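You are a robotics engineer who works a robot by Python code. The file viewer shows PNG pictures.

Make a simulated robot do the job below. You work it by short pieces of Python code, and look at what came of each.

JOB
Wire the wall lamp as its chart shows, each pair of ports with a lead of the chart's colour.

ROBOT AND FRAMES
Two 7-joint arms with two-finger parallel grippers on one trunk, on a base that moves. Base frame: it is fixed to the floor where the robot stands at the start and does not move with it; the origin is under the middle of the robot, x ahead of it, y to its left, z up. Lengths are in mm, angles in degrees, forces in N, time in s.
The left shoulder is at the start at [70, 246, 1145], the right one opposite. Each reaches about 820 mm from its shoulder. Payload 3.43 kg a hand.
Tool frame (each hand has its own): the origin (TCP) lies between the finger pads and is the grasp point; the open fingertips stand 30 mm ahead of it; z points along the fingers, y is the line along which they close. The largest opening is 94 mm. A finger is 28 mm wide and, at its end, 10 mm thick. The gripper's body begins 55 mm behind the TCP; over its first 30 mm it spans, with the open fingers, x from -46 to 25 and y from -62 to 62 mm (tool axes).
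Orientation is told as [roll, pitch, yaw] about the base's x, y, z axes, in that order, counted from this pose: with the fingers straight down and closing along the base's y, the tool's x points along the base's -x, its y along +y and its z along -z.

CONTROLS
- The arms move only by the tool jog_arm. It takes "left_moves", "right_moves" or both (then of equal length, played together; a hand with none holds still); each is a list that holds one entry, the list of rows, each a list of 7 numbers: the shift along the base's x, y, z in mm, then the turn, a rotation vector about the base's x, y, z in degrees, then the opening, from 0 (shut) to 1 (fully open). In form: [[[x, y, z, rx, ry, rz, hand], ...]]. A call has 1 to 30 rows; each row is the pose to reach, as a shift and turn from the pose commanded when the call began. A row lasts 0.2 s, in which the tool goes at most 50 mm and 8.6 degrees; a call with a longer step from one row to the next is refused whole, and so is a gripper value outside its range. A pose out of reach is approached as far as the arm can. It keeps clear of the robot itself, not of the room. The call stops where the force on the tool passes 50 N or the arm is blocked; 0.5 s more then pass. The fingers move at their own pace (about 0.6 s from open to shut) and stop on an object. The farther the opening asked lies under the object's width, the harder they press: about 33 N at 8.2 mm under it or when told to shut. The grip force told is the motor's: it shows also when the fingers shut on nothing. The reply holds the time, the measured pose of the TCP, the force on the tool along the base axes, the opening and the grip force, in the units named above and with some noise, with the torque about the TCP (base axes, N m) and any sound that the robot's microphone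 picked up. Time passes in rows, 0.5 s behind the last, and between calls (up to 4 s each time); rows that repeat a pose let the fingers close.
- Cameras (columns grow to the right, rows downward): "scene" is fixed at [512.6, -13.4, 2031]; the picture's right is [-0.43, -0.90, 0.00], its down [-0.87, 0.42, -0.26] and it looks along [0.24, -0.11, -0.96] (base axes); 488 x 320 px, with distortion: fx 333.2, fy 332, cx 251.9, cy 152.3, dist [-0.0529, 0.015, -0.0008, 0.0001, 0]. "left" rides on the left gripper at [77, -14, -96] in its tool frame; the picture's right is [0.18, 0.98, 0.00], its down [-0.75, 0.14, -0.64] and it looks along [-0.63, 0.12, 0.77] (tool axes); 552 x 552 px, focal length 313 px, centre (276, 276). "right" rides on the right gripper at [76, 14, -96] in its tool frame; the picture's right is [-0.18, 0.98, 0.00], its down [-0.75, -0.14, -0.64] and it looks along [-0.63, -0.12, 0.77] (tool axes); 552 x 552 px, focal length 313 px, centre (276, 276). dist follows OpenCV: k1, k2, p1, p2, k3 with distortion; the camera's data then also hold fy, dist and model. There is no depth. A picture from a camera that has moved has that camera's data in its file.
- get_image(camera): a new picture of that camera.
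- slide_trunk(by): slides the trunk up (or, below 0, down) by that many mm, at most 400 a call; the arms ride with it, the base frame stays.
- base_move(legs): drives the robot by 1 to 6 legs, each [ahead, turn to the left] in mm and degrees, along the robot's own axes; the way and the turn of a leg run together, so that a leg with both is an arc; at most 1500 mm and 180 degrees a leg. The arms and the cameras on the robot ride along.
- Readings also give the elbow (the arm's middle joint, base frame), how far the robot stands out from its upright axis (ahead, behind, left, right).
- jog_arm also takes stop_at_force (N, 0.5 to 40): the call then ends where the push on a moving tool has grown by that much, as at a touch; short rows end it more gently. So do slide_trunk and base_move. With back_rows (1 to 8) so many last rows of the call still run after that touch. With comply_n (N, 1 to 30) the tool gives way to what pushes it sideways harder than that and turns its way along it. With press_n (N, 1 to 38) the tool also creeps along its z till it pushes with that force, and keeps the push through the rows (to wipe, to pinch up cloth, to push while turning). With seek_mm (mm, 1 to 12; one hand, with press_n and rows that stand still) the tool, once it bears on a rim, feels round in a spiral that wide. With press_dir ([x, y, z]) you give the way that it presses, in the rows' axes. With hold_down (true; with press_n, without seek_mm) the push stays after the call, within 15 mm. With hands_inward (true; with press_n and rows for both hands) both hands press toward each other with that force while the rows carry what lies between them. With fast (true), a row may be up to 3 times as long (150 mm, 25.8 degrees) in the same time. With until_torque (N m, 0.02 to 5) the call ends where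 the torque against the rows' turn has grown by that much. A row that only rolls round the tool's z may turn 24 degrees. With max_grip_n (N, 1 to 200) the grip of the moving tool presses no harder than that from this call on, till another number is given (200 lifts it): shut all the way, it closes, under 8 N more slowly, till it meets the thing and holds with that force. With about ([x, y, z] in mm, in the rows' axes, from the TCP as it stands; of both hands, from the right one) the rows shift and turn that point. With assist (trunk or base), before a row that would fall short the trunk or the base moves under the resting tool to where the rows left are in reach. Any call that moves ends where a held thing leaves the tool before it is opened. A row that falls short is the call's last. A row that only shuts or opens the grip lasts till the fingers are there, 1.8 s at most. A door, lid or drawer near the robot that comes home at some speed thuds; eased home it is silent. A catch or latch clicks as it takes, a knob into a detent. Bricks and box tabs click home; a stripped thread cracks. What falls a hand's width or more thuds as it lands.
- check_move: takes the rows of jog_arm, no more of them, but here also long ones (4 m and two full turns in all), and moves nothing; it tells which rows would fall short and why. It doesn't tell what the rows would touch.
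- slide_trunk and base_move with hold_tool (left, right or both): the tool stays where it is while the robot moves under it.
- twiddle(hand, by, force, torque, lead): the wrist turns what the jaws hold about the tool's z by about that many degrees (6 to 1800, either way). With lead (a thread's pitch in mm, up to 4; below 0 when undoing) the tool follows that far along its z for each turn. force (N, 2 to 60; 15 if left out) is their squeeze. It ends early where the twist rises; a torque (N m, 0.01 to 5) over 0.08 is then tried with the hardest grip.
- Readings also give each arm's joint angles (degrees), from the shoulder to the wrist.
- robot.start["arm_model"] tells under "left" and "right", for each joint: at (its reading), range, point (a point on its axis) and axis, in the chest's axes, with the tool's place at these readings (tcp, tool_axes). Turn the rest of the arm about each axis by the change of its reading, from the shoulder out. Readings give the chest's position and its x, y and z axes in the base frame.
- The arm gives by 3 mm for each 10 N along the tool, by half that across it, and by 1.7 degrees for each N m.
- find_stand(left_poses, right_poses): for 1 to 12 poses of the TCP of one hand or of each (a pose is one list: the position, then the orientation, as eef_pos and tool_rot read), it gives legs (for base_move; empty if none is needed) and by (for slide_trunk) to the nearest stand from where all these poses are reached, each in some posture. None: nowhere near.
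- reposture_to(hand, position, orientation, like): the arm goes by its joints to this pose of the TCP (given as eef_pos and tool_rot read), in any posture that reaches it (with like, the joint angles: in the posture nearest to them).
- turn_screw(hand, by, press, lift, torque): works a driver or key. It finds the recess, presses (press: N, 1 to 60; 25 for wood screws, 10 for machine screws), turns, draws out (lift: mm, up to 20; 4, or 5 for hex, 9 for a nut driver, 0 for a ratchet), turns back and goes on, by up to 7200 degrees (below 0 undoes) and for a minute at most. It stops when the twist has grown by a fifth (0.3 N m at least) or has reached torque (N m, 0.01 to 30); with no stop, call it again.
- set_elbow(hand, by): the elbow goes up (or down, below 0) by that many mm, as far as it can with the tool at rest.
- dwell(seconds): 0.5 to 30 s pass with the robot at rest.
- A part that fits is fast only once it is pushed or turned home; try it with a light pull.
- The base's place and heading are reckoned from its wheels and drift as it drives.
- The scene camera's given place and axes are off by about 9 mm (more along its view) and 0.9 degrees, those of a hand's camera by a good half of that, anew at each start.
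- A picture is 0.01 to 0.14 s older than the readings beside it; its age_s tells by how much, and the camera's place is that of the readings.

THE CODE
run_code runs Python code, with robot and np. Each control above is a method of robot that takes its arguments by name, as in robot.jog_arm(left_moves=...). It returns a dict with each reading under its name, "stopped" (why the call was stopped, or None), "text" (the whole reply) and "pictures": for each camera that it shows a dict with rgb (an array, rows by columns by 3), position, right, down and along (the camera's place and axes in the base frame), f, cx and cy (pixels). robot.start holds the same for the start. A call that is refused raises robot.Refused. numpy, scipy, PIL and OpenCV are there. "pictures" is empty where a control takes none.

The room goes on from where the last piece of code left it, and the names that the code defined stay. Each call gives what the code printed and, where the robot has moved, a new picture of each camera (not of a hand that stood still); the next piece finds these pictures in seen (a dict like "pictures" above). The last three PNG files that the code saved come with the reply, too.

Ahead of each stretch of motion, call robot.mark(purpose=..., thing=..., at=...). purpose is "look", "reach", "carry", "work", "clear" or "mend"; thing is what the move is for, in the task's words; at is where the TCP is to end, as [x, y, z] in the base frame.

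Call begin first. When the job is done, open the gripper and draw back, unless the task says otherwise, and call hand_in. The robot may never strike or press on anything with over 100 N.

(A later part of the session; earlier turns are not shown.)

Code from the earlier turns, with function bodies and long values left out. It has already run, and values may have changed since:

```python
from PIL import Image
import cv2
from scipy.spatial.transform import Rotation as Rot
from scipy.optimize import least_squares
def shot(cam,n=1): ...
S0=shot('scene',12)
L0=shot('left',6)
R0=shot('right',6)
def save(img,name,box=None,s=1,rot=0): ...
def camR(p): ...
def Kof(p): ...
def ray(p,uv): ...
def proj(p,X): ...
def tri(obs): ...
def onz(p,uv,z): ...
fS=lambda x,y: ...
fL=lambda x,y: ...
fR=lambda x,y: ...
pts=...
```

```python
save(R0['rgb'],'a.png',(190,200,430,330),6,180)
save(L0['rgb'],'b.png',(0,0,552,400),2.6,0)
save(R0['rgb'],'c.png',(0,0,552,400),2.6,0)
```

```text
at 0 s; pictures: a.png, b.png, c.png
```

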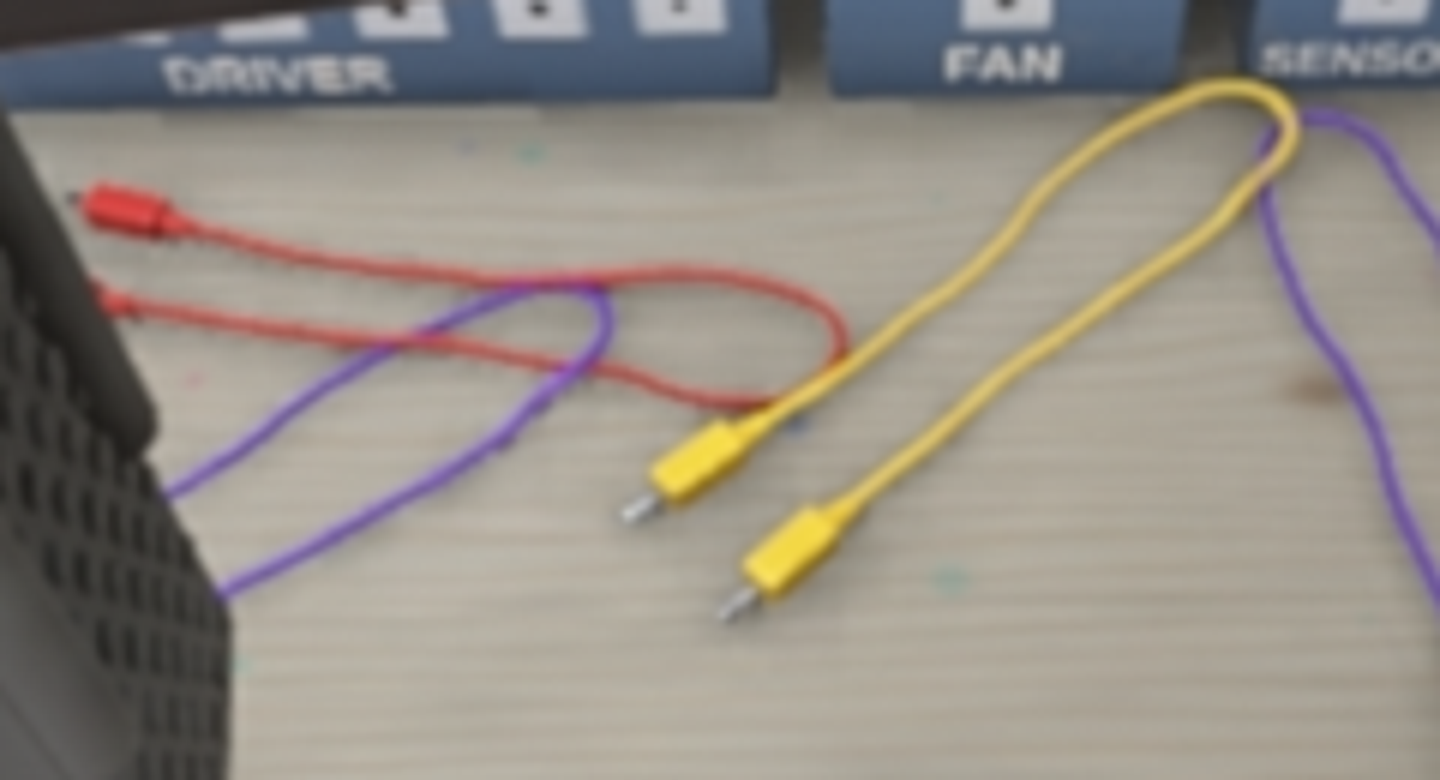

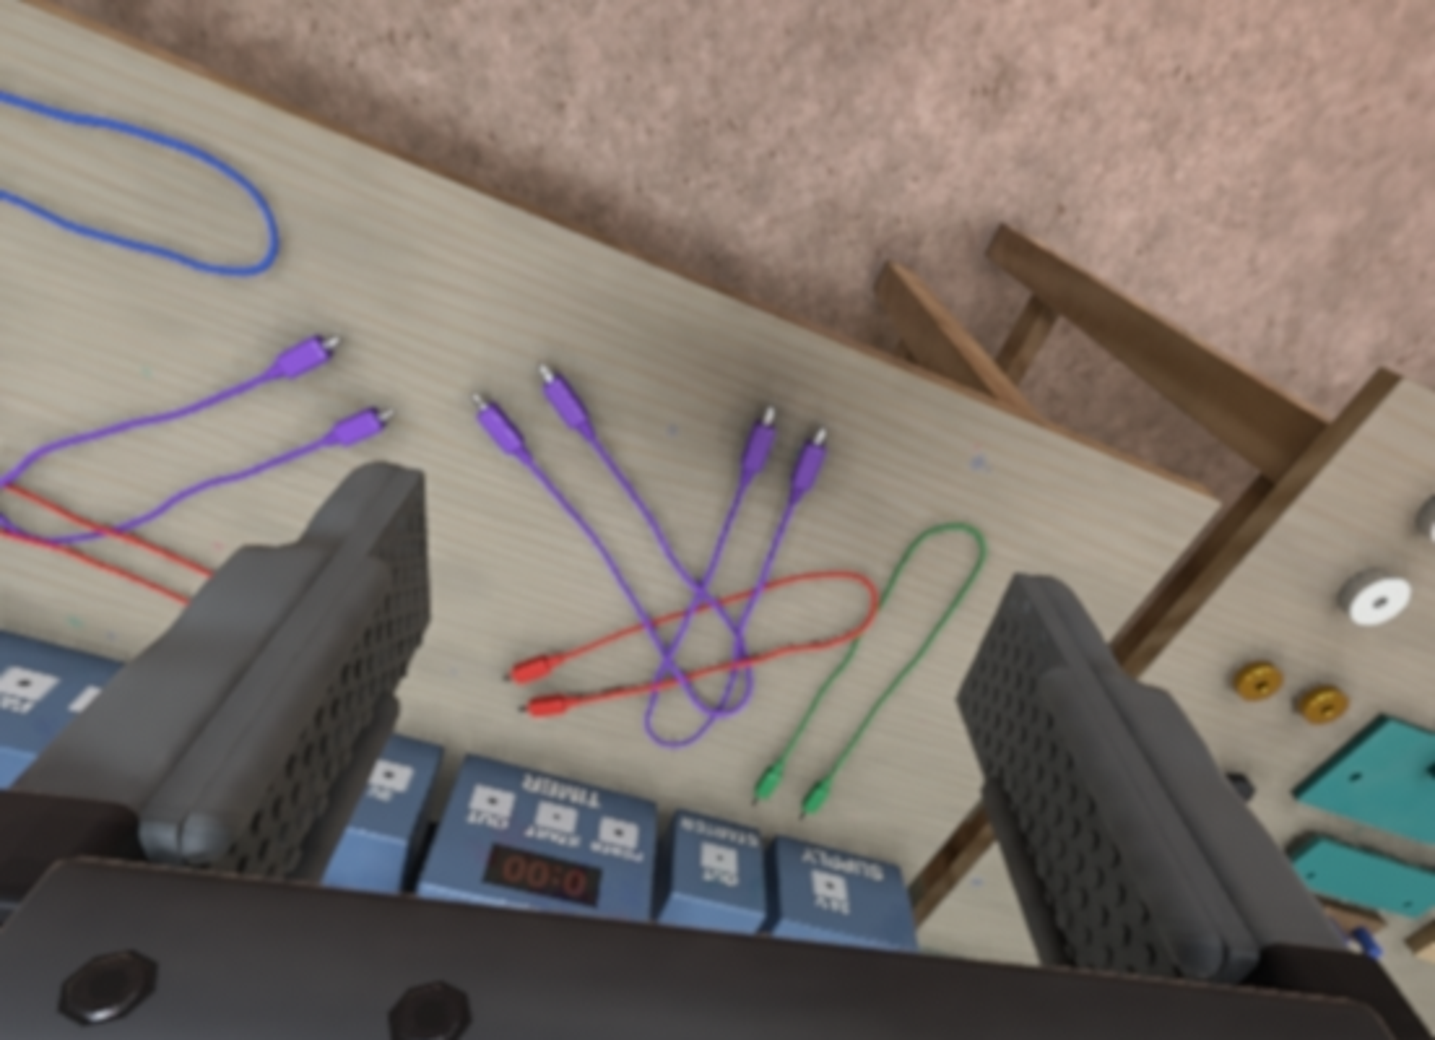

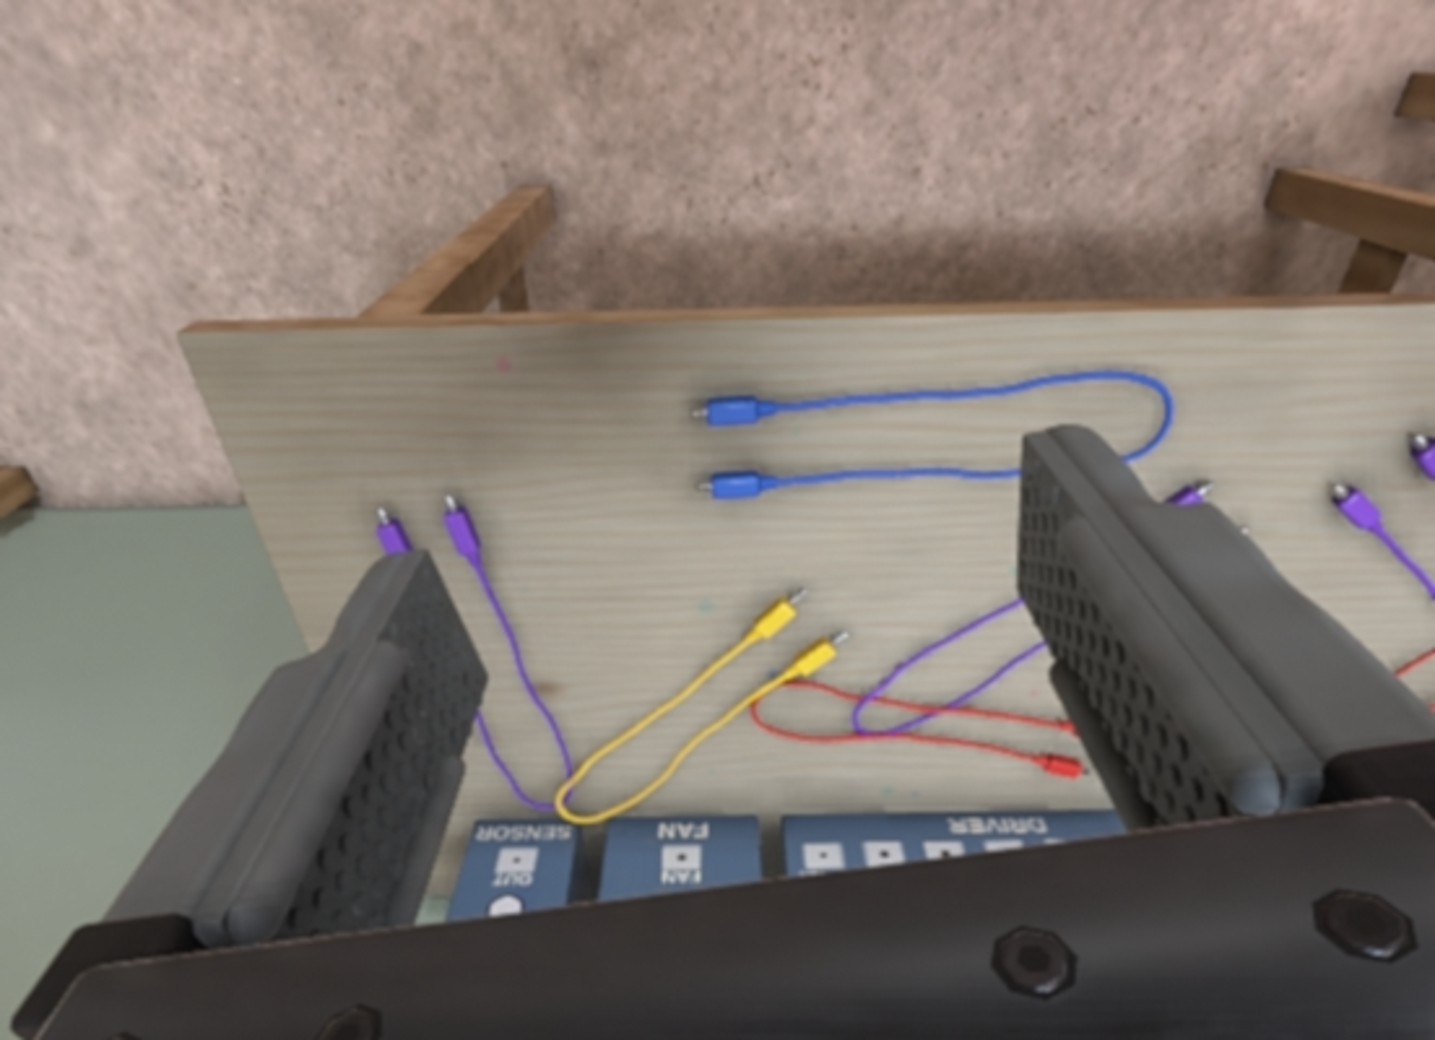

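```python
def adj(p,d):
    q=dict(p); R=camR(p)@Rot.from_rotvec(np.radians(d[3:6])).as_matrix()
    q['position']=np.array(p['position'])+camR(p)@d[:3]; q['right'],q['down'],q['along']=R.T; return q
gL=lambda x,y:((x+.5)/2.6-.5,(y+.5)/2.6-.5)
gS=lambda x,y:(220+(x+.5)/8-.5,60+(y+.5)/8-.5)
O={k:[(('S' if p is S0 else 'L' if p is L0 else 'R'),uv) for p,uv in o] for k,o in pts.items()}
O['dsense']=O.pop('dfan')
O['dfan']=[('S',gS(706,481)),('R',gL(884,854)),('L',gL(25,683))]
O['tstart']=[('S',fS(648,429)),('L',fL(707,256))]
plugs0=['g1','g2','r1a','r1b','p1a','p1b','p2a','p2b','p3a','p3b','r2a','ya','yb','ba','bb','p4a']
ports0=['supply','starter','tpower','tstart','tout','din','dfan','dsense','fan','sensor']
O['cFL']=[('S',fS(456,801))]
O['cFR']=[('S',fS(1320,590)),('R',gL(180,333))]
O['cFR']=O['cFR'][1:]
O['bluespot']=[('S',fS(579,742)),('L',gL(978,463))]
O['knot']=[('S',fS(1130,419)),('R',gL(546,688))]
tab0=['cFL','cFR','bluespot','knot']
names=plugs0+ports0+tab0
X0=[]
for k in names:
    c,uv=O[k][0]; X0.append(onz({'S':S0,'L':L0,'R':R0}[c],uv,853 if k in ports0 else 805))
X0=np.array(X0)
def res(x):
    C={'S':adj(S0,x[0:6]),'L':adj(L0,x[6:12]),'R':adj(R0,x[12:18])}
    zt,zp,th,dw=x[18:22]; X=x[22:].reshape(-1,3); r=[]
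    r+=list(x[0:6]/[5,5,9,.55,.55,.55])+list(x[6:12]/[3,3,3,.35,.35,.35])+list(x[12:18]/[3,3,3,.35,.35,.35])
    n=np.array([np.cos(np.radians(th)),np.sin(np.radians(th))])
    for k,P_ in zip(names,X):
        for c,uv in O[k]: r+=list((proj(C[c],P_)[0]-uv)/0.6)
        if k in plugs0: r.append((P_[2]-zt-6.5)/.5)
        elif k in tab0: r.append((P_[2]-zt)/.3)
        else: r+= [(P_[2]-zp)/.5,(P_[:2]@n-dw)/.7]
    return np.array(r)
x0=np.r_[np.zeros(18),800,853,-11,888,X0.ravel()]
sol=least_squares(res,x0,loss='soft_l1'); x=sol.x
print(x[:18].reshape(3,6).round(2),x[18:22],np.sqrt(np.mean(sol.fun**2)))
th=x[20]; Rw=Rot.from_euler('z',th,degrees=True).as_matrix()
C0={'S':adj(S0,x[0:6]),'L':adj(L0,x[6:12]),'R':adj(R0,x[12:18])}; ba0=x.copy()
for k,P_ in zip(names,x[22:].reshape(-1,3)): print(k,P_,P_@Rw,[ (proj(C0[c],P_)[0]-uv).round(1) for c,uv in O[k]])
```

```text
[[ 0.8  2.4  3.9 -0.6  0.4 -0.3]
 [ 2.6 -0.7 -1.4  0.1  0.1  0.1]
 [-1.4  2.8  2.  -0.4 -0.1  0.7]] [830.5 873.9 -10.6 862.3] 0.37988464409849054
g1 [848.5 148.7 837. ] [806.8 301.9 837. ] [array([ 0.3, -0.2]), array([ 0.2, -0. ])]
g2 [840.1 107.5 837. ] [806.1 259.9 837. ] [array([-0.1,  0.5]), array([-0.2,  0.2])]
r1a [792.6 -64.2 837.1] [791.   82.4 837.1] [array([ 0.2, -0.9]), array([ 0.2, -0.2])]
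r1b [762.4 -77.8 837.1] [763.7  63.5 837.1] [array([ 0. , -0.4]), array([ 0.1, -0.2])]
p1a [586.7  75.2 837. ] [562.9 181.6 837. ] [array([-0.1,  0.8]), array([-0.2,  0.1])]
p1b [581.3  43.4 837. ] [563.4 149.4 837. ] [array([-0.2, -0. ]), array([-0.1, -0.1])]
p2a [575.8 -65.6 837. ] [578.1  41.2 837. ] [array([ 0.3, -0. ]), array([0.1, 0. ])]
p2b [ 597.6 -100.5  837. ] [605.9  10.9 837. ] [array([0.2, 0.2]), array([ 0.2, -0.1]), array([-0. ,  0.2])]
p3a [ 610.8 -179.4  837. ] [633.4 -64.2 837. ] [array([0.1, 0.1]), array([0., 0.])]
p3b [ 577.6 -204.8  837. ] [605.4 -95.3 837. ] [array([-0.1,  0.4]), array([-0.1,  0.1])]
r2a [ 776.2 -253.6  837. ] [ 809.6 -106.8  837. ] [array([0.1, 0.3]), array([0. , 0.2])]
ya [ 639.6 -422.   837.1] [ 706.2 -297.4  837.1] [array([-0.4,  0.1]), array([-0.1, -0. ])]
yb [ 604.9 -443.1  837. ] [ 675.9 -324.6  837. ] [array([-0.2, -0. ]), array([-0.1, -0. ])]
ba [ 512.1 -450.7  837.1] [ 586.1 -349.1  837.1] [array([-0.3, -0.1]), array([-0.1, -0.1])]
bb [ 470.7 -444.9  837. ] [ 544.3 -350.9  837. ] [array([-0. , -0.5]), array([ 0. , -0.1])]
p4a [ 508.3 -613.   837. ] [ 612.2 -509.3  837. ] [array([0.2, 0.5]), array([0. , 0.2])]
supply [909.7 173.4 873.9] [862.4 337.4 873.9] [array([0.1, 0.1]), array([ 0.1, -0.1])]
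starter [891.8  79.2 873.9] [862.1 241.5 873.9] [array([-0.3, -0.3]), array([-0.1,  0.1])]
tpower [877.   -1.1 873.9] [862.3 159.8 873.9] [array([0.3, 0.1]), array([0.1, 0.1])]
tstart [868.2 -48.1 873.9] [862.3 112.1 873.9] [array([-0.1, -0.1]), array([-0. , -0.2])]
tout [859.4 -95.7 873.9] [862.3  63.7 873.9] [array([-0.1,  0. ]), array([-0. , -0.1])]
din [ 846.  -167.3  873.9] [862.3  -9.1 873.9] [array([-0.2,  0.2]), array([-0.1, -0. ])]
dfan [ 804.1 -391.5  873.8] [ 862.3 -237.3  873.8] [array([ 0.3, -0. ]), array([ 0.3, -0. ]), array([-0.2,  0.1])]
dsense [ 795.4 -437.8  873.9] [ 862.2 -284.4  873.9] [array([-0.5,  0. ]), array([-0.2,  0.1])]
fan [ 776.  -541.6  874. ] [ 862.3 -389.9  874. ] [array([-0.3, -0.2]), array([-0.1, -0.2])]
sensor [ 753.5 -662.3  873.9] [ 862.3 -512.8  873.9] [array([ 0.2, -0.1]), array([ 0.1, -0.1])]
cFL [568.  329.2 830.5] [498.  427.9 830.5] [array([-0.,  0.])]
cFR [ 380.2 -711.3  830.5] [ 504.3 -629.5  830.5] [array([-0., -0.])]
bluespot [569.6 174.2 830.5] [527.9 275.8 830.5] [array([ 0.3, -0.3]), array([0.2, 0. ])]
knot [ 634.4 -605.3  830.5] [ 734.7 -478.6  830.5] [array([0.2, 0. ]), array([0.1, 0. ])]
at 0 s; pictures: none, as the robot has not moved
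```

```python
import time
R_DOWN=np.diag([-1.,1,-1])
def rotm(rpy): return Rot.from_euler('xyz',rpy,degrees=True).as_matrix()@R_DOWN
def rpy(R): return Rot.from_matrix(R@R_DOWN).as_euler('xyz',degrees=True)
st=robot.start
# finger tip corners in the tool frame
for nm,p,h,cs in (('L',L0,'left',[((1018,576),47),((958,699),47),((424,473),-47),((430,612),-47)]),('R',R0,'right',[((424,551),-47),((487,679),-47),((1022,437),47),((1018,584),47)])):
    Rt=rotm(st[h+'_tool_rot']); t=np.array(st[h+'_eef_pos'])
    for uv,y in cs:
        o,v=ray(p,gL(*uv)); o=Rt.T@(o-t); v=Rt.T@v
        print(nm,o+v*(y-o[1])/v[1],o)
W=lambda X:np.array(X)@Rw
for uv in [(545,190),(1275,175),(1415,80)]: print('leg',W(onz(C0['R'],gL(*uv),0)))
for uv in [(890,265),(1003,228)]: print('leg',W(onz(C0['L'],gL(*uv),0)))
for uv in [(860,843),(965,880),(790,890),(1000,950)]: print('base',[onz(C0['S'],fS(*uv),z) for z in (200,300)])
zt=830.5
tips={'g1':(508,497),'g2':(540,489),'r1a':(699,473),'r1b':(717,488),'p1a':(657,708),'p1b':(684,702),'p2a':(783,655),'p2b':(802,625),'p3a':(828,595),'p3b':(861,612),'r2a':(812,432),'r2b':(810,465),'ya':(995,490),'yb':(1024,510),'ba':(1095,552),'bb':(1107,586),'p4a':(1198,521),'p4b':(1227,506)}
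rear={'g1':(511,535),'g2':(546,526),'r1a':(675,502),'r1b':(699,519),'p1a':(647,671),'p1b':(674,666),'p2a':(746,639),'p2b':(765,608),'p3a':(848,564),'p3b':(879,578),'r2a':(851,434),'r2b':(850,463),'ya':(1014,458),'yb':(1041,476),'ba':(1057,562),'bb':(1069,596),'p4a':(1180,485),'p4b':(1208,472)}
PL={}
for k in tips:
    a=W(onz(C0['S'],fS(*tips[k]),zt+6.5)); b=W(onz(C0['S'],fS(*rear[k]),zt+6.5))
    PL[k]=((a+b)/2,np.degrees(np.arctan2(*(a-b)[1::-1]))); print(k,PL[k][0],round(PL[k][1]),np.linalg.norm(a-b).round())
for nm,uv in dict(A=(215,399),B=(426,348),C=(634,298),D=(842,247)).items():
    o,v=ray(C0['S'],gS(*uv)); o=W(o); v=W(v); print(nm,[o+v*(xx-o[0])/v[0] for xx in (862,880)])
for nm,uv in dict(drvTL=(170,572),drvTR=(886,390),fanT=(982,300),Abot=(150,440)).items():
    o,v=ray(C0['S'],gS(*uv)); o=W(o); v=W(v); print(nm,[o+v*(xx-o[0])/v[0] for xx in (862,880)])
save(S0['rgb'],'a.png',(385,170,488,250),10)
```

```text
L [18.6 47.  23.8] [ 78.1 -15.  -96.3]
L [-8.6 47.  24.1] [ 78.1 -15.  -96.3]
L [ 24.3 -47.   13. ] [ 78.1 -15.  -96.3]
L [  1.4 -47.   12.4] [ 78.1 -15.  -96.3]
R [ 16.7 -47.   36. ] [ 76.5  17.4 -94.7]
R [-13.5 -47.   37.3] [ 76.5  17.4 -94.7]
R [32.8 47.   3.2] [ 76.5  17.4 -94.7]
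R [13.  47.   1.5] [ 76.5  17.4 -94.7]
leg [ 552.  -580.9    0. ]
leg [546.1 378.6   0. ]
leg [449.3 509.6   0. ]
leg [545.8 381.8   0. ]
leg [449.9 505.    0. ]
base [array([235.3, -97.3, 200. ]), array([250.4, -92.8, 300. ])]
base [array([ 102.2, -233.3,  200. ]), array([ 124.6, -221.3,  300. ])]
base [array([218.1,  45.5, 200. ]), array([234.1,  42.3, 300. ])]
base [array([ -24.2, -234.2,  200. ]), array([   5.1, -222.2,  300. ])]
g1 [808.4 300.7 837. ] -7 48.0
g2 [808.5 259.1 837. ] -3 47.0
r1a [788.6  83.6 837. ] -53 46.0
r1b [762.8  63.7 837. ] -44 44.0
p1a [563.9 180.8 837. ] -178 44.0
p1b [562.1 148.9 837. ] -178 43.0
p2a [578.2  41.7 837. ] -128 47.0
p2b [607.1  10.8 837. ] -129 48.0
p3a [633.2 -63.8 837. ] 132 45.0
p3b [605.6 -95.6 837. ] 136 46.0
r2a [ 810.9 -106.   837. ] 72 48.0
r2b [773.1 -93.4 837. ] 78 49.0
ya [ 706.4 -298.3  837. ] 133 48.0
yb [ 674.7 -324.2  837. ] 136 49.0
ba [ 585.5 -350.1  837. ] -90 49.0
bb [ 542.7 -350.6  837. ] -91 49.0
p4a [ 613.  -508.7  837. ] -173 49.0
p4b [ 620.5 -550.   837. ] -171 47.0
A [array([ 862. ,   -4.7, 1119. ]), array([ 880. ,   -9. , 1073.2])]
B [array([ 862. ,  -84.7, 1119.1]), array([ 880. ,  -93. , 1073.3])]
C [array([ 862. , -164.5, 1119.1]), array([ 880. , -176.9, 1073.4])]
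D [array([ 862. , -245.4, 1120.3]), array([ 880. , -261.8, 1074.7])]
drvTL [array([862. ,  16.7, 934.3]), array([880. ,  13.5, 879.2])]
drvTR [array([ 862. , -306.8,  942.7]), array([ 880. , -326.3,  888. ])]
fanT [array([ 862. , -327.4, 1027.1]), array([ 880. , -348. ,  976.7])]
Abot [array([ 862. ,   20.5, 1094.1]), array([ 880. ,   17.5, 1047. ])]
at 0 s; pictures: a.png
```

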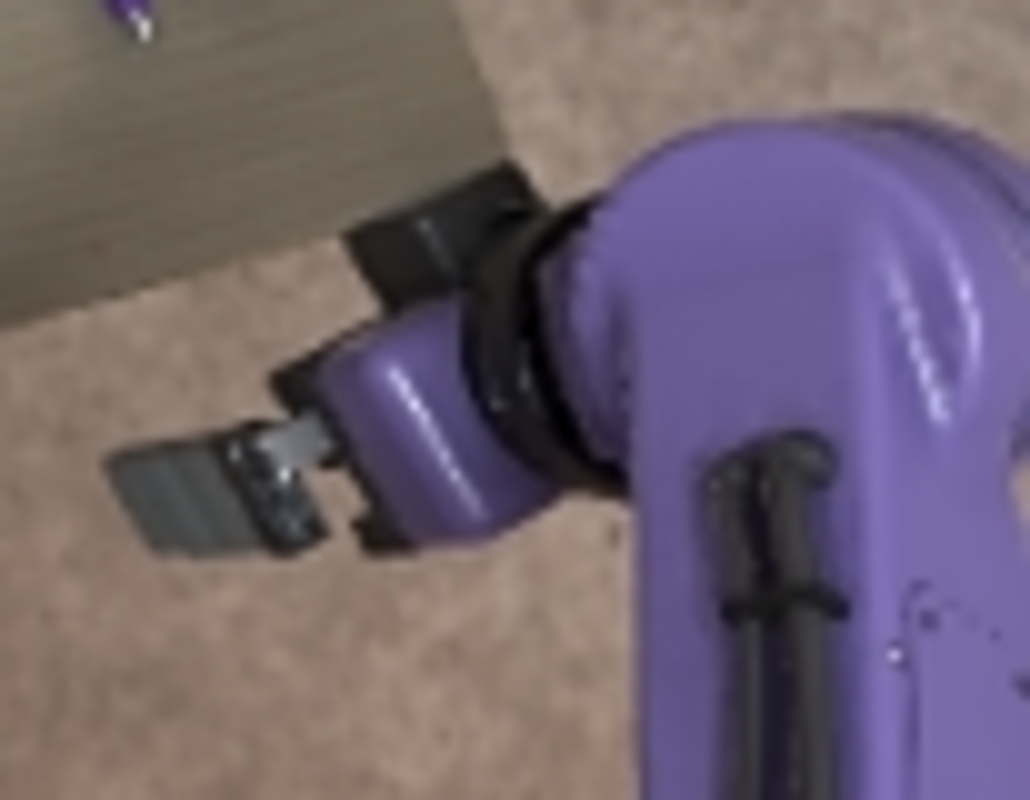

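```python
AM=st['arm_model']
def fk(h,q,full=False):
    m=AM[h]; R=np.eye(3); t=np.zeros(3); pts_=[];ax=[]
    for a,p,d in zip(m['axis'],m['point'],np.radians(np.array(q)-m['at'])):
        a=np.array(a);a=a/np.linalg.norm(a);p=np.array(p)
        pts_.append(R@p+t); ax.append(R@a)
        K=np.array([[0,-a[2],a[1]],[a[2],0,-a[0]],[-a[1],a[0],0]]); Rj=np.eye(3)+np.sin(d)*K+(1-np.cos(d))*K@K
        t=t+R@(p-Rj@p); R=R@Rj
    P_=R@np.array(m['tcp'])+t; Rt=R@np.array(m['tool_axes']).T
    return (P_,Rt,np.array(pts_),np.array(ax)) if full else (P_,Rt)
def ik(h,P_,Rt,q0,iters=60,margin=3):
    lo,hi=np.array(AM[h]['range']).T; lo=lo+margin; hi=hi-margin; q=np.clip(np.array(q0,float),lo,hi)
    for i in range(iters):
        p,R,pp,ax=fk(h,q,True)
        e=np.r_[(P_-p)/300,Rot.from_matrix(Rt@R.T).as_rotvec()]
        if np.linalg.norm(e)<1e-3: return q,True
        J=np.vstack([np.cross(ax,p-pp).T/300,ax.T])
        w=np.ones(7)
        for _ in range(2):
            Jw=J*w; dq=w*(Jw.T@np.linalg.solve(Jw@Jw.T+1e-3*np.eye(6),e))
            blk=((q<=lo+1e-6)&(dq<0))|((q>=hi-1e-6)&(dq>0))
            if not blk.any(): break
            w[blk]=0
        dq=np.degrees(dq); dq*=min(1,20/ (np.abs(dq).max()+1e-9)); q=np.clip(q+dq,lo,hi)
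    return q,False
TILT=25.
def handR(yaw,tilt=None,roll=0):
    # pin direction = yaw (deg), fingers lean forward by tilt
    tilt=TILT if tilt is None else tilt
    return Rot.from_euler('ZXY',[yaw,roll,-tilt],degrees=True).as_matrix()@R_DOWN
print(handR(0).round(2).tolist())
im=cv2.resize(S0['rgb'][160:260,375:488].astype(np.uint8),None,fx=10,fy=10,interpolation=cv2.INTER_CUBIC)
t=np.array(st['right_eef_pos']);Rt=rotm(st['right_tool_rot'])
def dl(a,b,c):
    u=(proj(C0['S'],[t+Rt@np.array(a),t+Rt@np.array(b)])-[375,160]+.5)*10
    cv2.line(im,tuple(u[0].astype(int)),tuple(u[1].astype(int)),c,1)
for z,c in ((-55,(255,0,0)),(-85,(0,255,0)),(-115,(0,255,255))):
    cs=[(-46,-62),(-46,62),(25,62),(25,-62)]
    for i in range(4): dl((*cs[i],z),(*cs[(i+1)%4],z),c)
dl((-14,47,30),(14,47,30),(255,255,0));dl((-14,-47,30),(14,-47,30),(255,255,0));dl((0,0,30),(0,0,-190),(255,255,255)); dl((0,0,-96),(76,14,-96),(255,0,255))
Image.fromarray(im).save('a.png')
```

```text
[[-0.91, 0.0, 0.42], [0.0, 1.0, 0.0], [-0.42, 0.0, -0.91]]
at 0 s; pictures: a.png
```

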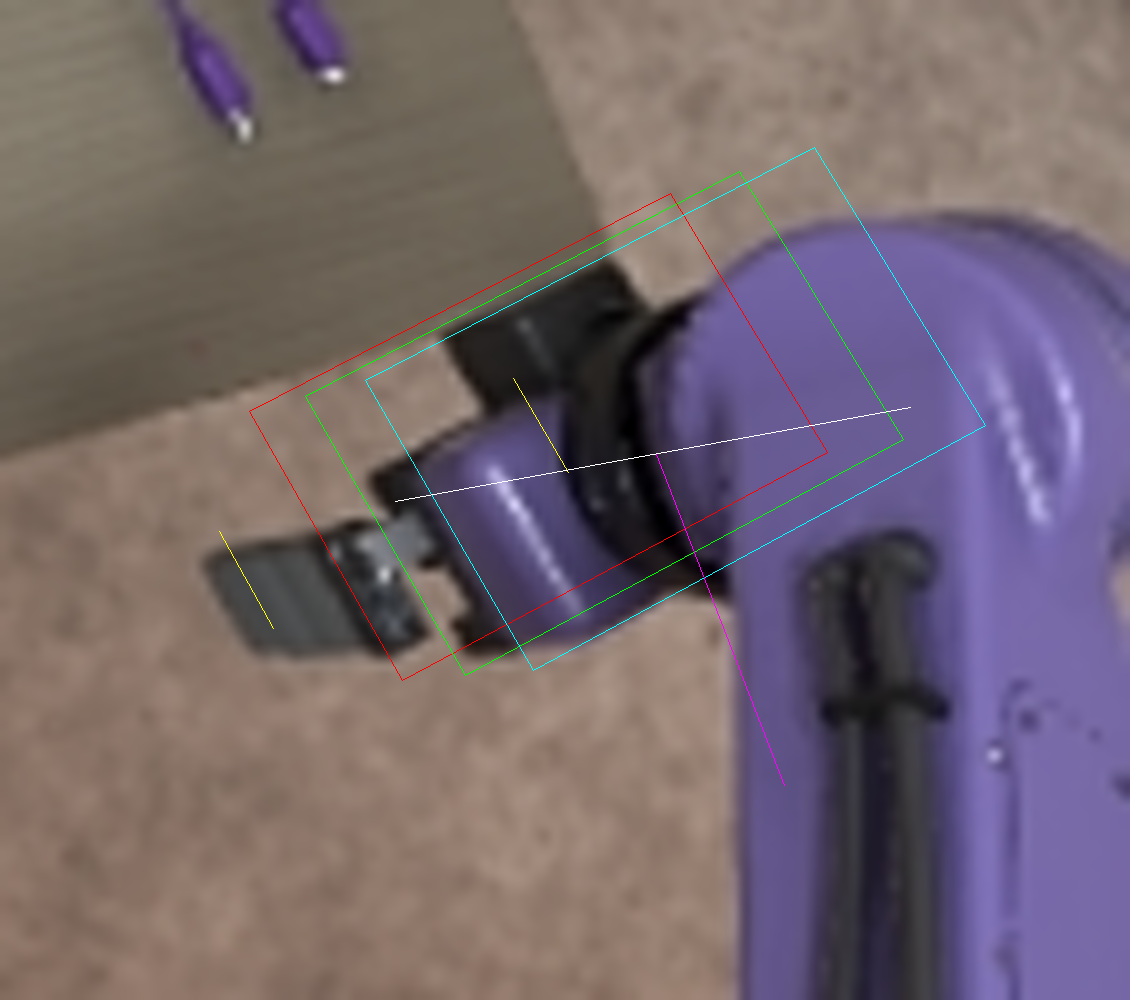

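```python
PORT=dict(supply=337.4,starter=241.5,tpower=159.8,tstart=112,tout=63.7,din=-9.1,d1=-55,d2=-100.7,d3=-146.5,d4=-192.3,dfan=-238,dsense=-284,fan=-390,sensor=-512.8)
PORT={k:np.array([862.3,v,873.9]) for k,v in PORT.items()}
for k,y in zip('ABCD',(-5,-85,-165,-245)): PORT[k]=np.array([866,y,1110.])
def tcp_for(center,yaw):
    R=handR(yaw); return np.array(center)-R@np.array([0,0,26.]),R
def tochest(stand,P_,R):
    b,c,hd,zc=stand; Rz=Rot.from_euler('z',hd,degrees=True).as_matrix()
    return Rz.T@(P_-np.array([b,c,zc])),Rz.T@R
rng=np.random.default_rng(0)
def reach(h,stand,P_,R):
    Pc,Rc=tochest(stand,P_,R); q0=np.array(AM[h]['at'],float)
    for tr in range(6):
        qq=q0.copy()
        if tr>0: qq[6]=rng.uniform(-160,160); qq[:6]+=rng.normal(0,15,6)
        q,ok=ik(h,Pc,Rc,qq,margin=5)
        if ok: return q
    return None
t0=time.time()
for stand in [(226,42,10.6,1145),(260,49,10.6,1145),(260,20,0,1145),(260,49,10.6,1200),(280,0,10,1145)]:
    print(stand)
    for h in ('left','right'):
        print(' ',h,'no plugs',[k for k,(c,y) in PL.items() if reach(h,stand,*tcp_for(c,y)) is None],'no ports',[k for k,c in PORT.items() if reach(h,stand,*tcp_for(c-[14,0,0],0)) is None])
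print(time.time()-t0)
```

```text
(226, 42, 10.6, 1145)
  left no plugs ['p3a', 'p3b', 'r2a', 'r2b', 'ya', 'yb', 'ba', 'bb', 'p4a', 'p4b'] no ports ['d1', 'd2', 'd3', 'd4', 'dfan', 'dsense', 'fan', 'sensor', 'A', 'B', 'C', 'D']
  right no plugs ['g1', 'bb'] no ports ['supply']
(260, 49, 10.6, 1145)
  left no plugs ['p3a', 'p3b', 'r2a', 'r2b', 'ya', 'yb', 'ba', 'bb', 'p4a', 'p4b'] no ports ['d1', 'd2', 'd3', 'd4', 'dfan', 'dsense', 'fan', 'sensor', 'B', 'C', 'D']
  right no plugs ['g1', 'p2a', 'ba', 'bb'] no ports ['supply', 'A', 'B', 'C']
(260, 20, 0, 1145)
  left no plugs ['r2a', 'r2b', 'ya', 'yb', 'ba', 'bb', 'p4a', 'p4b'] no ports ['d3', 'd4', 'dfan', 'dsense', 'fan', 'sensor', 'C', 'D']
  right no plugs ['g1', 'g2', 'p2a', 'bb'] no ports ['supply', 'starter']
(260, 49, 10.6, 1200)
  left no plugs ['p3a', 'p3b', 'r2a', 'r2b', 'ya', 'yb', 'ba', 'bb', 'p4a', 'p4b'] no ports ['d1', 'd2', 'd3', 'd4', 'dfan', 'dsense', 'fan', 'sensor', 'B', 'C', 'D']
  right no plugs ['g1', 'bb'] no ports ['supply']
(280, 0, 10, 1145)
  left no plugs ['p3a', 'p3b', 'r2a', 'r2b', 'ya', 'yb', 'ba', 'bb', 'p4a', 'p4b'] no ports ['d3', 'd4', 'dfan', 'dsense', 'fan', 'sensor', 'C', 'D']
  right no plugs ['g1', 'g2', 'p2a', 'ba', 'bb'] no ports ['supply', 'starter', 'B', 'C', 'D']
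48.18911528587341
at 0 s; pictures: none, as the robot has not moved
```

```python
def rotv(a,t):
    t=np.asarray(t,float); K=np.array([[0,-a[2],a[1]],[a[2],0,-a[0]],[-a[1],a[0],0]])
    return np.eye(3)+np.sin(t)[...,None,None]*K+(1-np.cos(t))[...,None,None]*(K@K)
def sp1(a,u,v):
    u=u-(u@a)[...,None]*a; v=v-(v@a)[...,None]*a
    return np.arctan2(np.cross(u,v)@a,(u*v).sum(-1))
def dec3(A,R,sg):
    a1,a2,a3=A; v=R@a3; u=np.broadcast_to(a3,v.shape); c=a1@a2
    al=(c*(a2@a3)-v@a1)/(c*c-1); be=(c*(v@a1)-a2@a3)/(c*c-1); n=np.cross(a1,a2)
    g2=(1-al**2-be**2-2*al*be*c)/(n@n); ok=g2>=0
    z=al[...,None]*a1+be[...,None]*a2+sg*np.sqrt(np.maximum(g2,0))[...,None]*n
    t2=sp1(a2,u,z); t1=sp1(a1,z,v)
    R3=np.swapaxes(rotv(a1,t1)@rotv(a2,t2),-1,-2)@R
    e=np.cross(a3,a2);e/=np.linalg.norm(e)
    t3=sp1(a3,np.broadcast_to(e,v.shape),R3@e)
    return np.stack([t1,t2,t3],-1),ok
PSI=np.radians(np.arange(0,360,4.))
def allik(h,P_,Rt):
    m=AM[h]; A=np.array(m['axis']);A/=np.linalg.norm(A,axis=1)[:,None]; p=np.array(m['point']); at=np.array(m['at']); lo,hi=np.array(m['range']).T
    S=p[1];Wr=p[5];Rt0=np.array(m['tool_axes']).T; Rg=Rt@Rt0.T
    Wt=P_+Rg@(Wr-np.array(m['tcp'])); d=np.linalg.norm(Wt-S)
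    t4=np.radians(np.arange(lo[3],hi[3]+.01,.25)-at[3]); Ws=p[3]+rotv(A[3],t4)@(Wr-p[3]); ds=np.linalg.norm(Ws-S,axis=1)
    i0=ds.argmax()
    if d>ds.max() or d<ds[-1]: return np.zeros((0,7)),np.zeros(0),np.zeros((0,3))
    t=np.interp(d,ds[i0:][::-1],t4[i0:][::-1]); R4=rotv(A[3],t); w0=p[3]+R4@(Wr-p[3])-S; u=(Wt-S)/d
    R0=Rot.align_vectors([u],[w0/np.linalg.norm(w0)])[0].as_matrix(); Rs=rotv(u,PSI)@R0
    El=S+Rs@(p[3]-S)
    Rwri=np.swapaxes(Rs@R4,-1,-2)@Rg; out=[];els=[]
    for s1 in (1,-1):
        qa,o1=dec3(A[:3],Rs,s1)
        for s2 in (1,-1):
            qb,o2=dec3(A[4:],Rwri,s2)
            q=np.degrees(np.c_[qa,np.full(len(PSI),t),qb])+at; mid=(lo+hi)/2; q=(q-mid+180)%360-180+mid
            out.append(q[o1&o2]);els.append(El[o1&o2])
    q=np.vstack(out);els=np.vstack(els); mg=np.minimum(q-lo,hi-q).min(1); k=mg>0
    return q[k],mg[k],els[k]
def best(h,stand,P_,R,up=None):
    q,mg,el=allik(h,*tochest(stand,P_,R))
    if up is not None and len(q): k=(q[:,5]<0)&((el[:,2]>0)==up); q,mg,el=q[k],mg[k],el[k]
    if not len(q): return None
    i=mg.argmax(); return q[i],mg[i],el[i]
stand=(240,45,10.6,1145)
for h in ('right','left'):
    for k,(c,y) in list(PL.items())+[(k,(c-[14,0,0],0)) for k,c in PORT.items()]:
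        b=best(h,stand,*tcp_for(c,y))
        if b: print(h,k,round(y),b[0].round(),round(b[1]),b[2].round())
        else: print(h,k,None)
```

```text
right g1 None
right g2 -3 [  75.  -12.   91.   52. -100.  -95.  110.] 11 [ 338. -159.  -71.]
right r1a -53 [ 76.  12.  90.  78.  14. 125. -94.] 35 [ 350. -276.  -72.]
right r1b -44 [ 79.  19.  84.  92.  19. 120. -92.] 42 [ 348. -313.  -55.]
right p1a -178 [  74.    9.   89.   89.  -48. -105.  -60.] 32 [ 349. -263.  -80.]
right p1b -178 [  73.   16.   89.   96.  -48. -105.  -59.] 39 [ 344. -295.  -83.]
right p2a -128 [ 102.   16.   61.  106.  -39.  -97. -111.] 38 [ 353. -299.   43.]
right p2b -129 [ 110.   16.   51.  106.  -36.  -89. -122.] 38 [ 343. -306.   80.]
right p3a 132 [ 139.    1.   -1.  121.   47.  -44. -144.] 23 [ 284. -254.  197.]
right p3b 136 [ 140.    2.   -5.  126.   47.  -43. -153.] 18 [ 277. -258.  204.]
right r2a 72 [126.  45.  21. 101. -31. -33. -44.] 43 [ 258. -442.  104.]
right r2b 78 [134.  33.   8. 108.  -3. -25. -72.] 36 [ 268. -399.  148.]
right ya 133 [109.  83.  51.  95. -37. -97. -88.] 49 [ 129. -531.    1.]
right yb 136 [ 131.   92.   32.   99.  -39. -103.  -89.] 39 [  92. -536.  -14.]
right ba -90 [130. -20. -32. 141. 101. -13.  -3.] 3 [ 300. -163.  158.]
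right bb None
right p4a -173 [ 63.  99.  95.  90.  55. 114. -43.] 48 [  54. -537.   11.]
right p4b -171 [ 74.  97.  86.  81.  51. 115. -53.] 49 [  63. -537.   -0.]
right supply None
right starter 0 [ 80.  -9.  91.  50. -95. -93. 101.] 14 [ 348. -173.  -47.]
right tpower 0 [ 81.  10.  89.  74. -94. -95. 106.] 33 [ 356. -269.  -45.]
right tstart 0 [ 79.  20.  92.  84. -95. -97. 107.] 43 [ 348. -316.  -52.]
right tout 0 [ 81.  29.  89.  91. -94. -94. 105.] 52 [ 334. -360.  -41.]
right din 0 [123.  22.  36. 101. -80. -50.  99.] 43 [ 313. -341.  129.]
right d1 0 [130.  21.  24. 105. -79. -39.  94.] 39 [ 296. -340.  157.]
right d2 0 [133.  28.  20. 108. -82. -37.  90.] 36 [ 280. -373.  157.]
right d3 0 [135.  37.  18. 109. -85. -39.  85.] 35 [ 257. -415.  146.]
right d4 0 [134.  53.  22. 110. -88. -48.  78.] 34 [ 221. -470.  108.]
right dfan 0 [131.  67.  29. 109. -90. -56.  70.] 35 [ 181. -508.   62.]
right dsense 0 [127.  78.  37. 107. -89. -61.  61.] 37 [ 147. -525.   28.]
right fan 0 [133.  16. -35.  97.  74. -30. -73.] 37 [ 286. -343.  170.]
right sensor 0 [100.  91.  68.  77. -69. -62.  13.] 56 [  95. -536.   -7.]
right A 0 [ 118.   38.   81.   93.  -58. -104.   98.] 51 [ 290. -400.  111.]
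right B 0 [ 123.   51.   76.  100.  -58. -102.   90.] 44 [ 247. -451.  105.]
right C 0 [ 126.   62.   73.  103.  -58. -103.   81.] 41 [ 205. -489.   86.]
right D 0 [ 121.   73.   81.  102.  -59. -107.   72.] 42 [ 170. -514.   53.]
left g1 -7 [ 73.  42.  93.  95. -98. -74.  61.] 49 [294. 420. -66.]
left g2 -3 [  71.   36.   96.   94. -101.  -81.   72.] 50 [308. 394. -80.]
left r1a -53 [ 76.  19.  89.  84. -85. -69.  22.] 42 [346. 311. -67.]
left r1b -44 [ 74.  18.  90.  91. -94. -73.  42.] 41 [343. 308. -79.]
left p1a -178 [  69.   32.   95.  106.  -44. -123.  -71.] 38 [314. 374. -94.]
left p1b -178 [  69.   26.   93.  104.  -45. -121.  -69.] 40 [325. 349. -95.]
left p2a -128 [  56.   19.  105.  105.  -66. -105.  -26.] 39 [ 308.  315. -153.]
left p2b -129 [ 71.  13.  91.  94. -60. -91. -35.] 36 [343. 283. -93.]
left p3a None
left p3b None
left r2a None
left r2b None
left ya None
left yb None
left ba None
left bb None
left p4a None
left p4b None
left supply 0 [ 86.  40.  83.  85. -89. -71.  61.] 59 [311. 408. -19.]
left starter 0 [ 81.  29.  90.  84. -94. -80.  73.] 52 [335. 359. -42.]
left tpower 0 [ 79.  17.  92.  79. -95. -86.  81.] 40 [351. 301. -52.]
left tstart 0 [ 80.   9.  90.  74. -95. -86.  84.] 32 [356. 262. -49.]
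left tout 0 [ 81.   1.  89.  67. -95. -86.  86.] 24 [356. 219. -46.]
left din 0 [ 80. -14.  90.  52. -96. -86.  85.] 9 [339. 146. -48.]
left d1 None
left d2 None
left d3 None
left d4 None
left dfan None
left dsense None
left fan None
left sensor None
left A 0 [ 110.  -18.   91.   41.  -61. -102.   81.] 5 [320. 128.  90.]
left B None
left C None
left D None
at 0 s; pictures: none, as the robot has not moved
```

```python
def onx(p,uv,xx):
    o,v=ray(p,uv); o=W(o); v=W(v); return o+v*(xx-o[0])/v[0]
for uv in [(207,250),(629,152),(660,302),(346,378)]: print([onx(C0['S'],fS(*uv),xx) for xx in (945,960)])
for uv in [(1178,240),(1230,357)]: print(W(onz(C0['S'],fS(*uv),zt)))
ys,zs=np.meshgrid(np.arange(520,40,-.4),np.arange(1420,1020,-.4))
X=np.stack([np.full(ys.shape,950.),ys,zs],-1).reshape(-1,3)@Rw.T
uv=proj(C0['S'],X).reshape(*ys.shape,2).astype(np.float32)
save(cv2.remap(S0['rgb'].astype(np.float32),uv[...,0],uv[...,1],cv2.INTER_CUBIC),'a.png')
for i in range(4):
    r=robot.get_image(camera='left'); print(r.keys(),r['pictures']['left']['position'],r['pictures']['left']['along'].tolist())
```

```text
[array([ 945. ,  395. , 1334.1]), array([ 960. ,  405.7, 1310.5])]
[array([ 945. ,   62.3, 1332.3]), array([ 960. ,   61.7, 1308.6])]
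[array([ 945. ,   62.8, 1039.8]), array([ 960. ,   62.2, 1006.1])]
[array([ 945. ,  401.4, 1039.9]), array([ 960. ,  412.3, 1006.3])]
[ 954.2 -628.4  830.5]
[ 781.1 -634.3  830.5]
dict_keys(['stopped', 'text', 'taken', 'pictures']) [ 411.6  -14.1 1291.7] [0.6317, 0.117, -0.7662]
dict_keys(['stopped', 'text', 'taken', 'pictures']) [ 411.6  -14.1 1291.7] [0.6317, 0.117, -0.7662]
dict_keys(['stopped', 'text', 'taken', 'pictures']) [ 411.6  -14.1 1291.7] [0.6317, 0.117, -0.7662]
dict_keys(['stopped', 'text', 'taken', 'pictures']) [ 411.6  -14.1 1291.7] [0.6317, 0.117, -0.7662]
at 0 s; pictures: a.png
```

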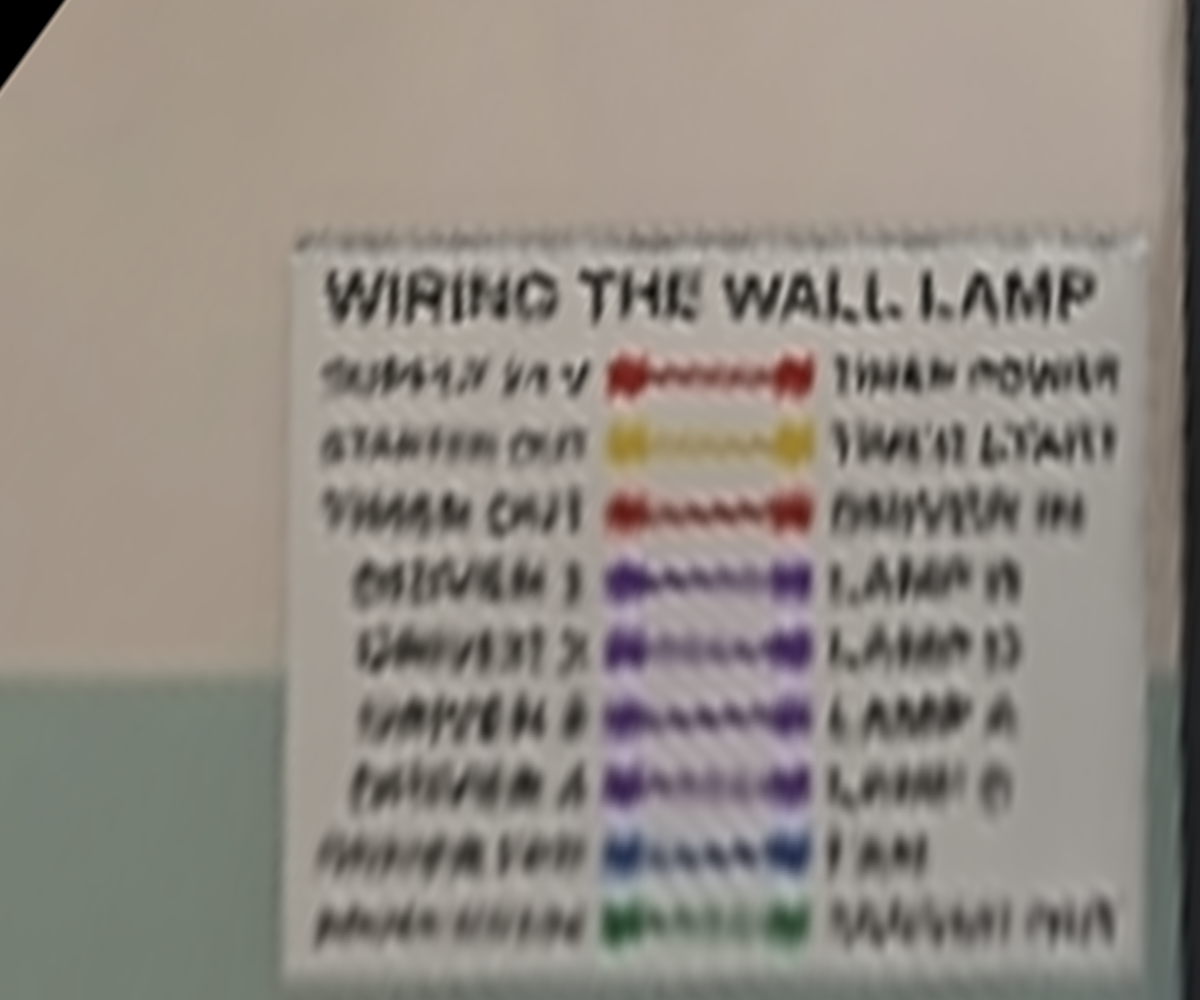

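```python
B=lambda X:Rw@np.array(X,float)
robot.mark(purpose='reach',thing='red lead',at=[734,1,1195])
r=robot.base_move(legs=[[245,0]])
print(r['text']); last=r
```

```text
clock: 1.9
left_eef_pos: [731.3, -0.8, 1197.2]
left_tool_rot: [0.0, -0.2, -0.4]
left_contact_force: [0.0, 0.0, -0.1]
left_ft_torque: [-0.02, 0.03, 0.02]
left_opening: 94.0
left_finger_force: 0.0
left_joint angles: [154.1, -6.2, 36.6, 71.5, 20.8, -101.2, 68.1]
left_elbow: [464.7, 195.1, 1391.4]
right_eef_pos: [630.9, -439.4, 1177.7]
right_tool_rot: [-0.1, -0.2, -0.2]
right_contact_force: [0.8, -0.2, -0.2]
right_ft_torque: [-0.01, -0.02, 0.0]
right_opening: 94.1
right_finger_force: 0.1
right_joint angles: [169.6, -9.6, -40.6, 103.7, 40.8, -89.3, -17.1]
right_elbow: [389.5, -217.8, 1423.5]
trunk travel left (down, up): [-725.0, 115.0]
robot x, y, heading: [245.3, -0.5, -0.2]
stands out: [543.0, 272.0, 309.0, 501.0]
chest position: [243.4, 0.3, 1144.4]
chest axes: [[1.0, -0.0037, 0.0021], [0.0037, 1.0, 0.0001], [-0.0021, -0.0001, 1.0]]
at 2 s; pictures: scene, right, left
```

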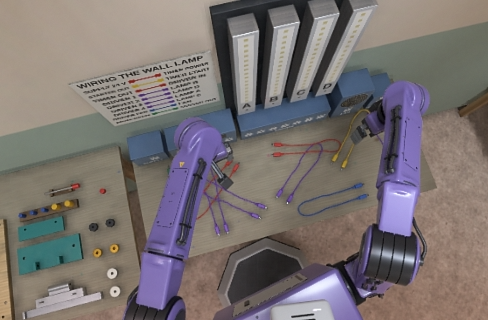

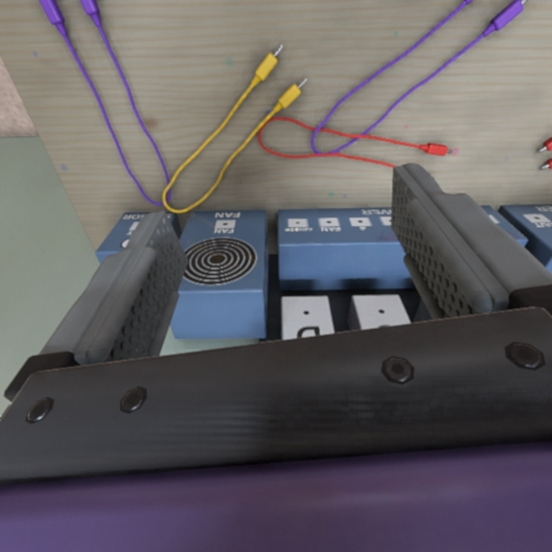

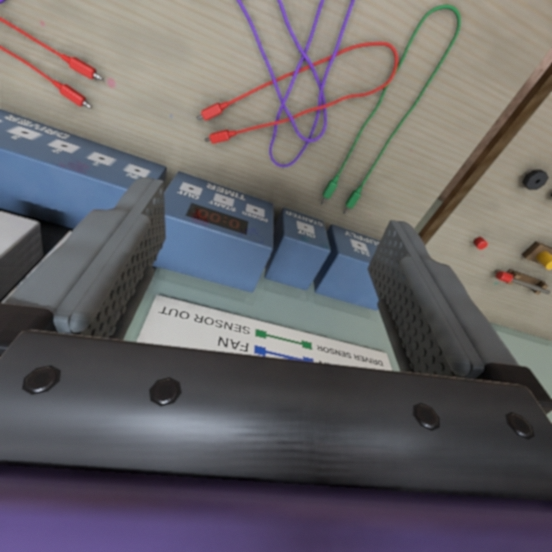

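```python
L1=shot('left',4); R1=shot('right',4)
print(L1['position'],last['pictures']['left']['position'] if last['pictures'] else None,seen['left']['position'])
CAMT={'left':np.array([77,-14,-96.]),'right':np.array([76,14,-96.])}
def pose(h,r=None):
    r=r or last; return np.array(r[h+'_eef_pos'],float),rotm(r[h+'_tool_rot'])
from scipy.interpolate import PchipInterpolator,CubicSpline
def mkrows(P0,R0,way,o0,vmax=42,wmax=7.5,ease=True):
    """way: list of (P,R,opening). Smooth path through the way points; returns rows relative to P0,R0 (any length)."""
    Ps=[P0]+[w[0] for w in way]; Rs=[Rot.from_matrix(R0)]+[Rot.from_matrix(w[1]) for w in way]; Os=[o0]+[w[2] for w in way]
    seg=[max(np.linalg.norm(Ps[i+1]-Ps[i])/vmax,np.degrees((Rs[i+1]*Rs[i].inv()).magnitude())/wmax,0.3) for i in range(len(way))]
    s=np.r_[0,np.cumsum(seg)]; fP=PchipInterpolator(s,np.array(Ps)) if len(way)>1 else (lambda t:np.array(Ps[0])+np.outer(t/s[-1],Ps[1]-Ps[0]))
    from scipy.spatial.transform import Slerp
    fR=Slerp(s,Rot.concatenate(Rs))
    n=max(1,int(np.ceil(s[-1])))+(1 if ease else 0)
    while True:
        w=np.ones(n)
        if ease and n>=3: w[0]=.55; w[-1]=.4
        if ease and n>=6: w[1]=.9; w[-2]=.8
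        t=np.minimum(np.cumsum(w)/w.sum()*s[-1],s[-1]); Pn=fP(t); Rn=fR(t)
        dp=np.linalg.norm(np.diff(np.vstack([P0,Pn]),axis=0),axis=1).max()
        Ra=Rot.concatenate([Rs[0],Rn]); dr=np.degrees((Ra[1:]*Ra[:-1].inv()).magnitude()).max()
        if dp<=min(49,vmax*1.17) and dr<=8.45: break
        n+=1
    return Pn,Rn,np.interp(t,s,Os)
def rel(P0,R0,Pn,Rn,On):
    rv=np.degrees((Rn*Rot.from_matrix(R0).inv()).as_rotvec()); return np.c_[Pn-P0,rv,On].round(3).tolist()
OPEN={'left':1.,'right':1.}
def brief(r,h):
    print('  t',r['clock'],'stop:',r['stopped'],'| W',W(r[h+'_eef_pos']),'rot',r[h+'_tool_rot'],'F(w)',W(r[h+'_contact_force']),'open',r[h+'_opening'],'grip',r[h+'_finger_force'],'q',np.round(r[h+'_joint angles']),'chest z',r['chest position'][2])
    known=('clock','left_','right_','trunk travel','robot x','stands out','chest ')
    for ln in r['text'].split('\n'):
        if ln.strip() and not ln.startswith(known): print('   >',ln)
def jog(h,rows,**kw):
    global last
    r=robot.jog_arm(**{h+'_moves':[rows]},**kw); last=r; OPEN[h]=rows[-1][6]; brief(r,h); return r
def go(h,way,vmax=42,dry=False,pre=None,post=None,force=False,**kw):
    P0,R0=pose(h); Pn,Rn,On=mkrows(P0,R0,way,OPEN[h] if pre is None else pre[-1],vmax)
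    if pre: 
        Pn=np.vstack([[P0]*len(pre),Pn]); Rn=Rot.concatenate([Rot.from_matrix(R0)]*len(pre)+[Rn]); On=np.r_[pre,On]
    if post:
        Pn=np.vstack([Pn,[Pn[-1]]*len(post)]); Rn=Rot.concatenate([Rn]+[Rn[-1]]*len(post)); On=np.r_[On,post]
    n=len(Pn); nch=int(np.ceil(n/30)); cuts=np.linspace(0,n,nch+1).astype(int)
    if n<=30: crows=rel(P0,R0,Pn,Rn,On)
    else:
        idx=np.unique(np.linspace(0,n-1,30).round().astype(int)); crows=rel(P0,R0,Pn[idx],Rn[idx],On[idx])
    c=robot.check_move(**{h+'_moves':[crows]}); print('  rows',n,'check:',c['text'][:600].replace('\n',' | '))
    if dry: return c
    if not force and not okcheck(c): print('  NOT MOVED'); return None
    for a,b in zip(cuts[:-1],cuts[1:]):
        Pa,Ra=(P0,R0) if a==0 else (Pn[a-1],Rn[a-1].as_matrix())
        r=jog(h,rel(Pa,Ra,Pn[a:b],Rn[a:b],On[a:b]),**kw)
        if r['stopped']: break
    return r
def wpose(Pw,yaw,tilt=None,roll=0): return B(Pw),Rw@handR(yaw,tilt,roll)
c=go('left',[(*wpose([705,150,1170],5,42),0.8)],dry=True); print(c)
save(L1['rgb'],'a.png',(0,0,480,380),3,180)
save(R1['rgb'],'b.png',(30,0,552,360),3,180)
```

```text
[ 655.3  -14.9 1293.3] None [ 655.3  -14.9 1293.3]
  rows 7 check: every row is in reach
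{'stopped': None, 'text': 'every row is in reach', 'every row is in reach': '', 'pictures': {}}
at 2 s; pictures: scene, a.png, b.png
```

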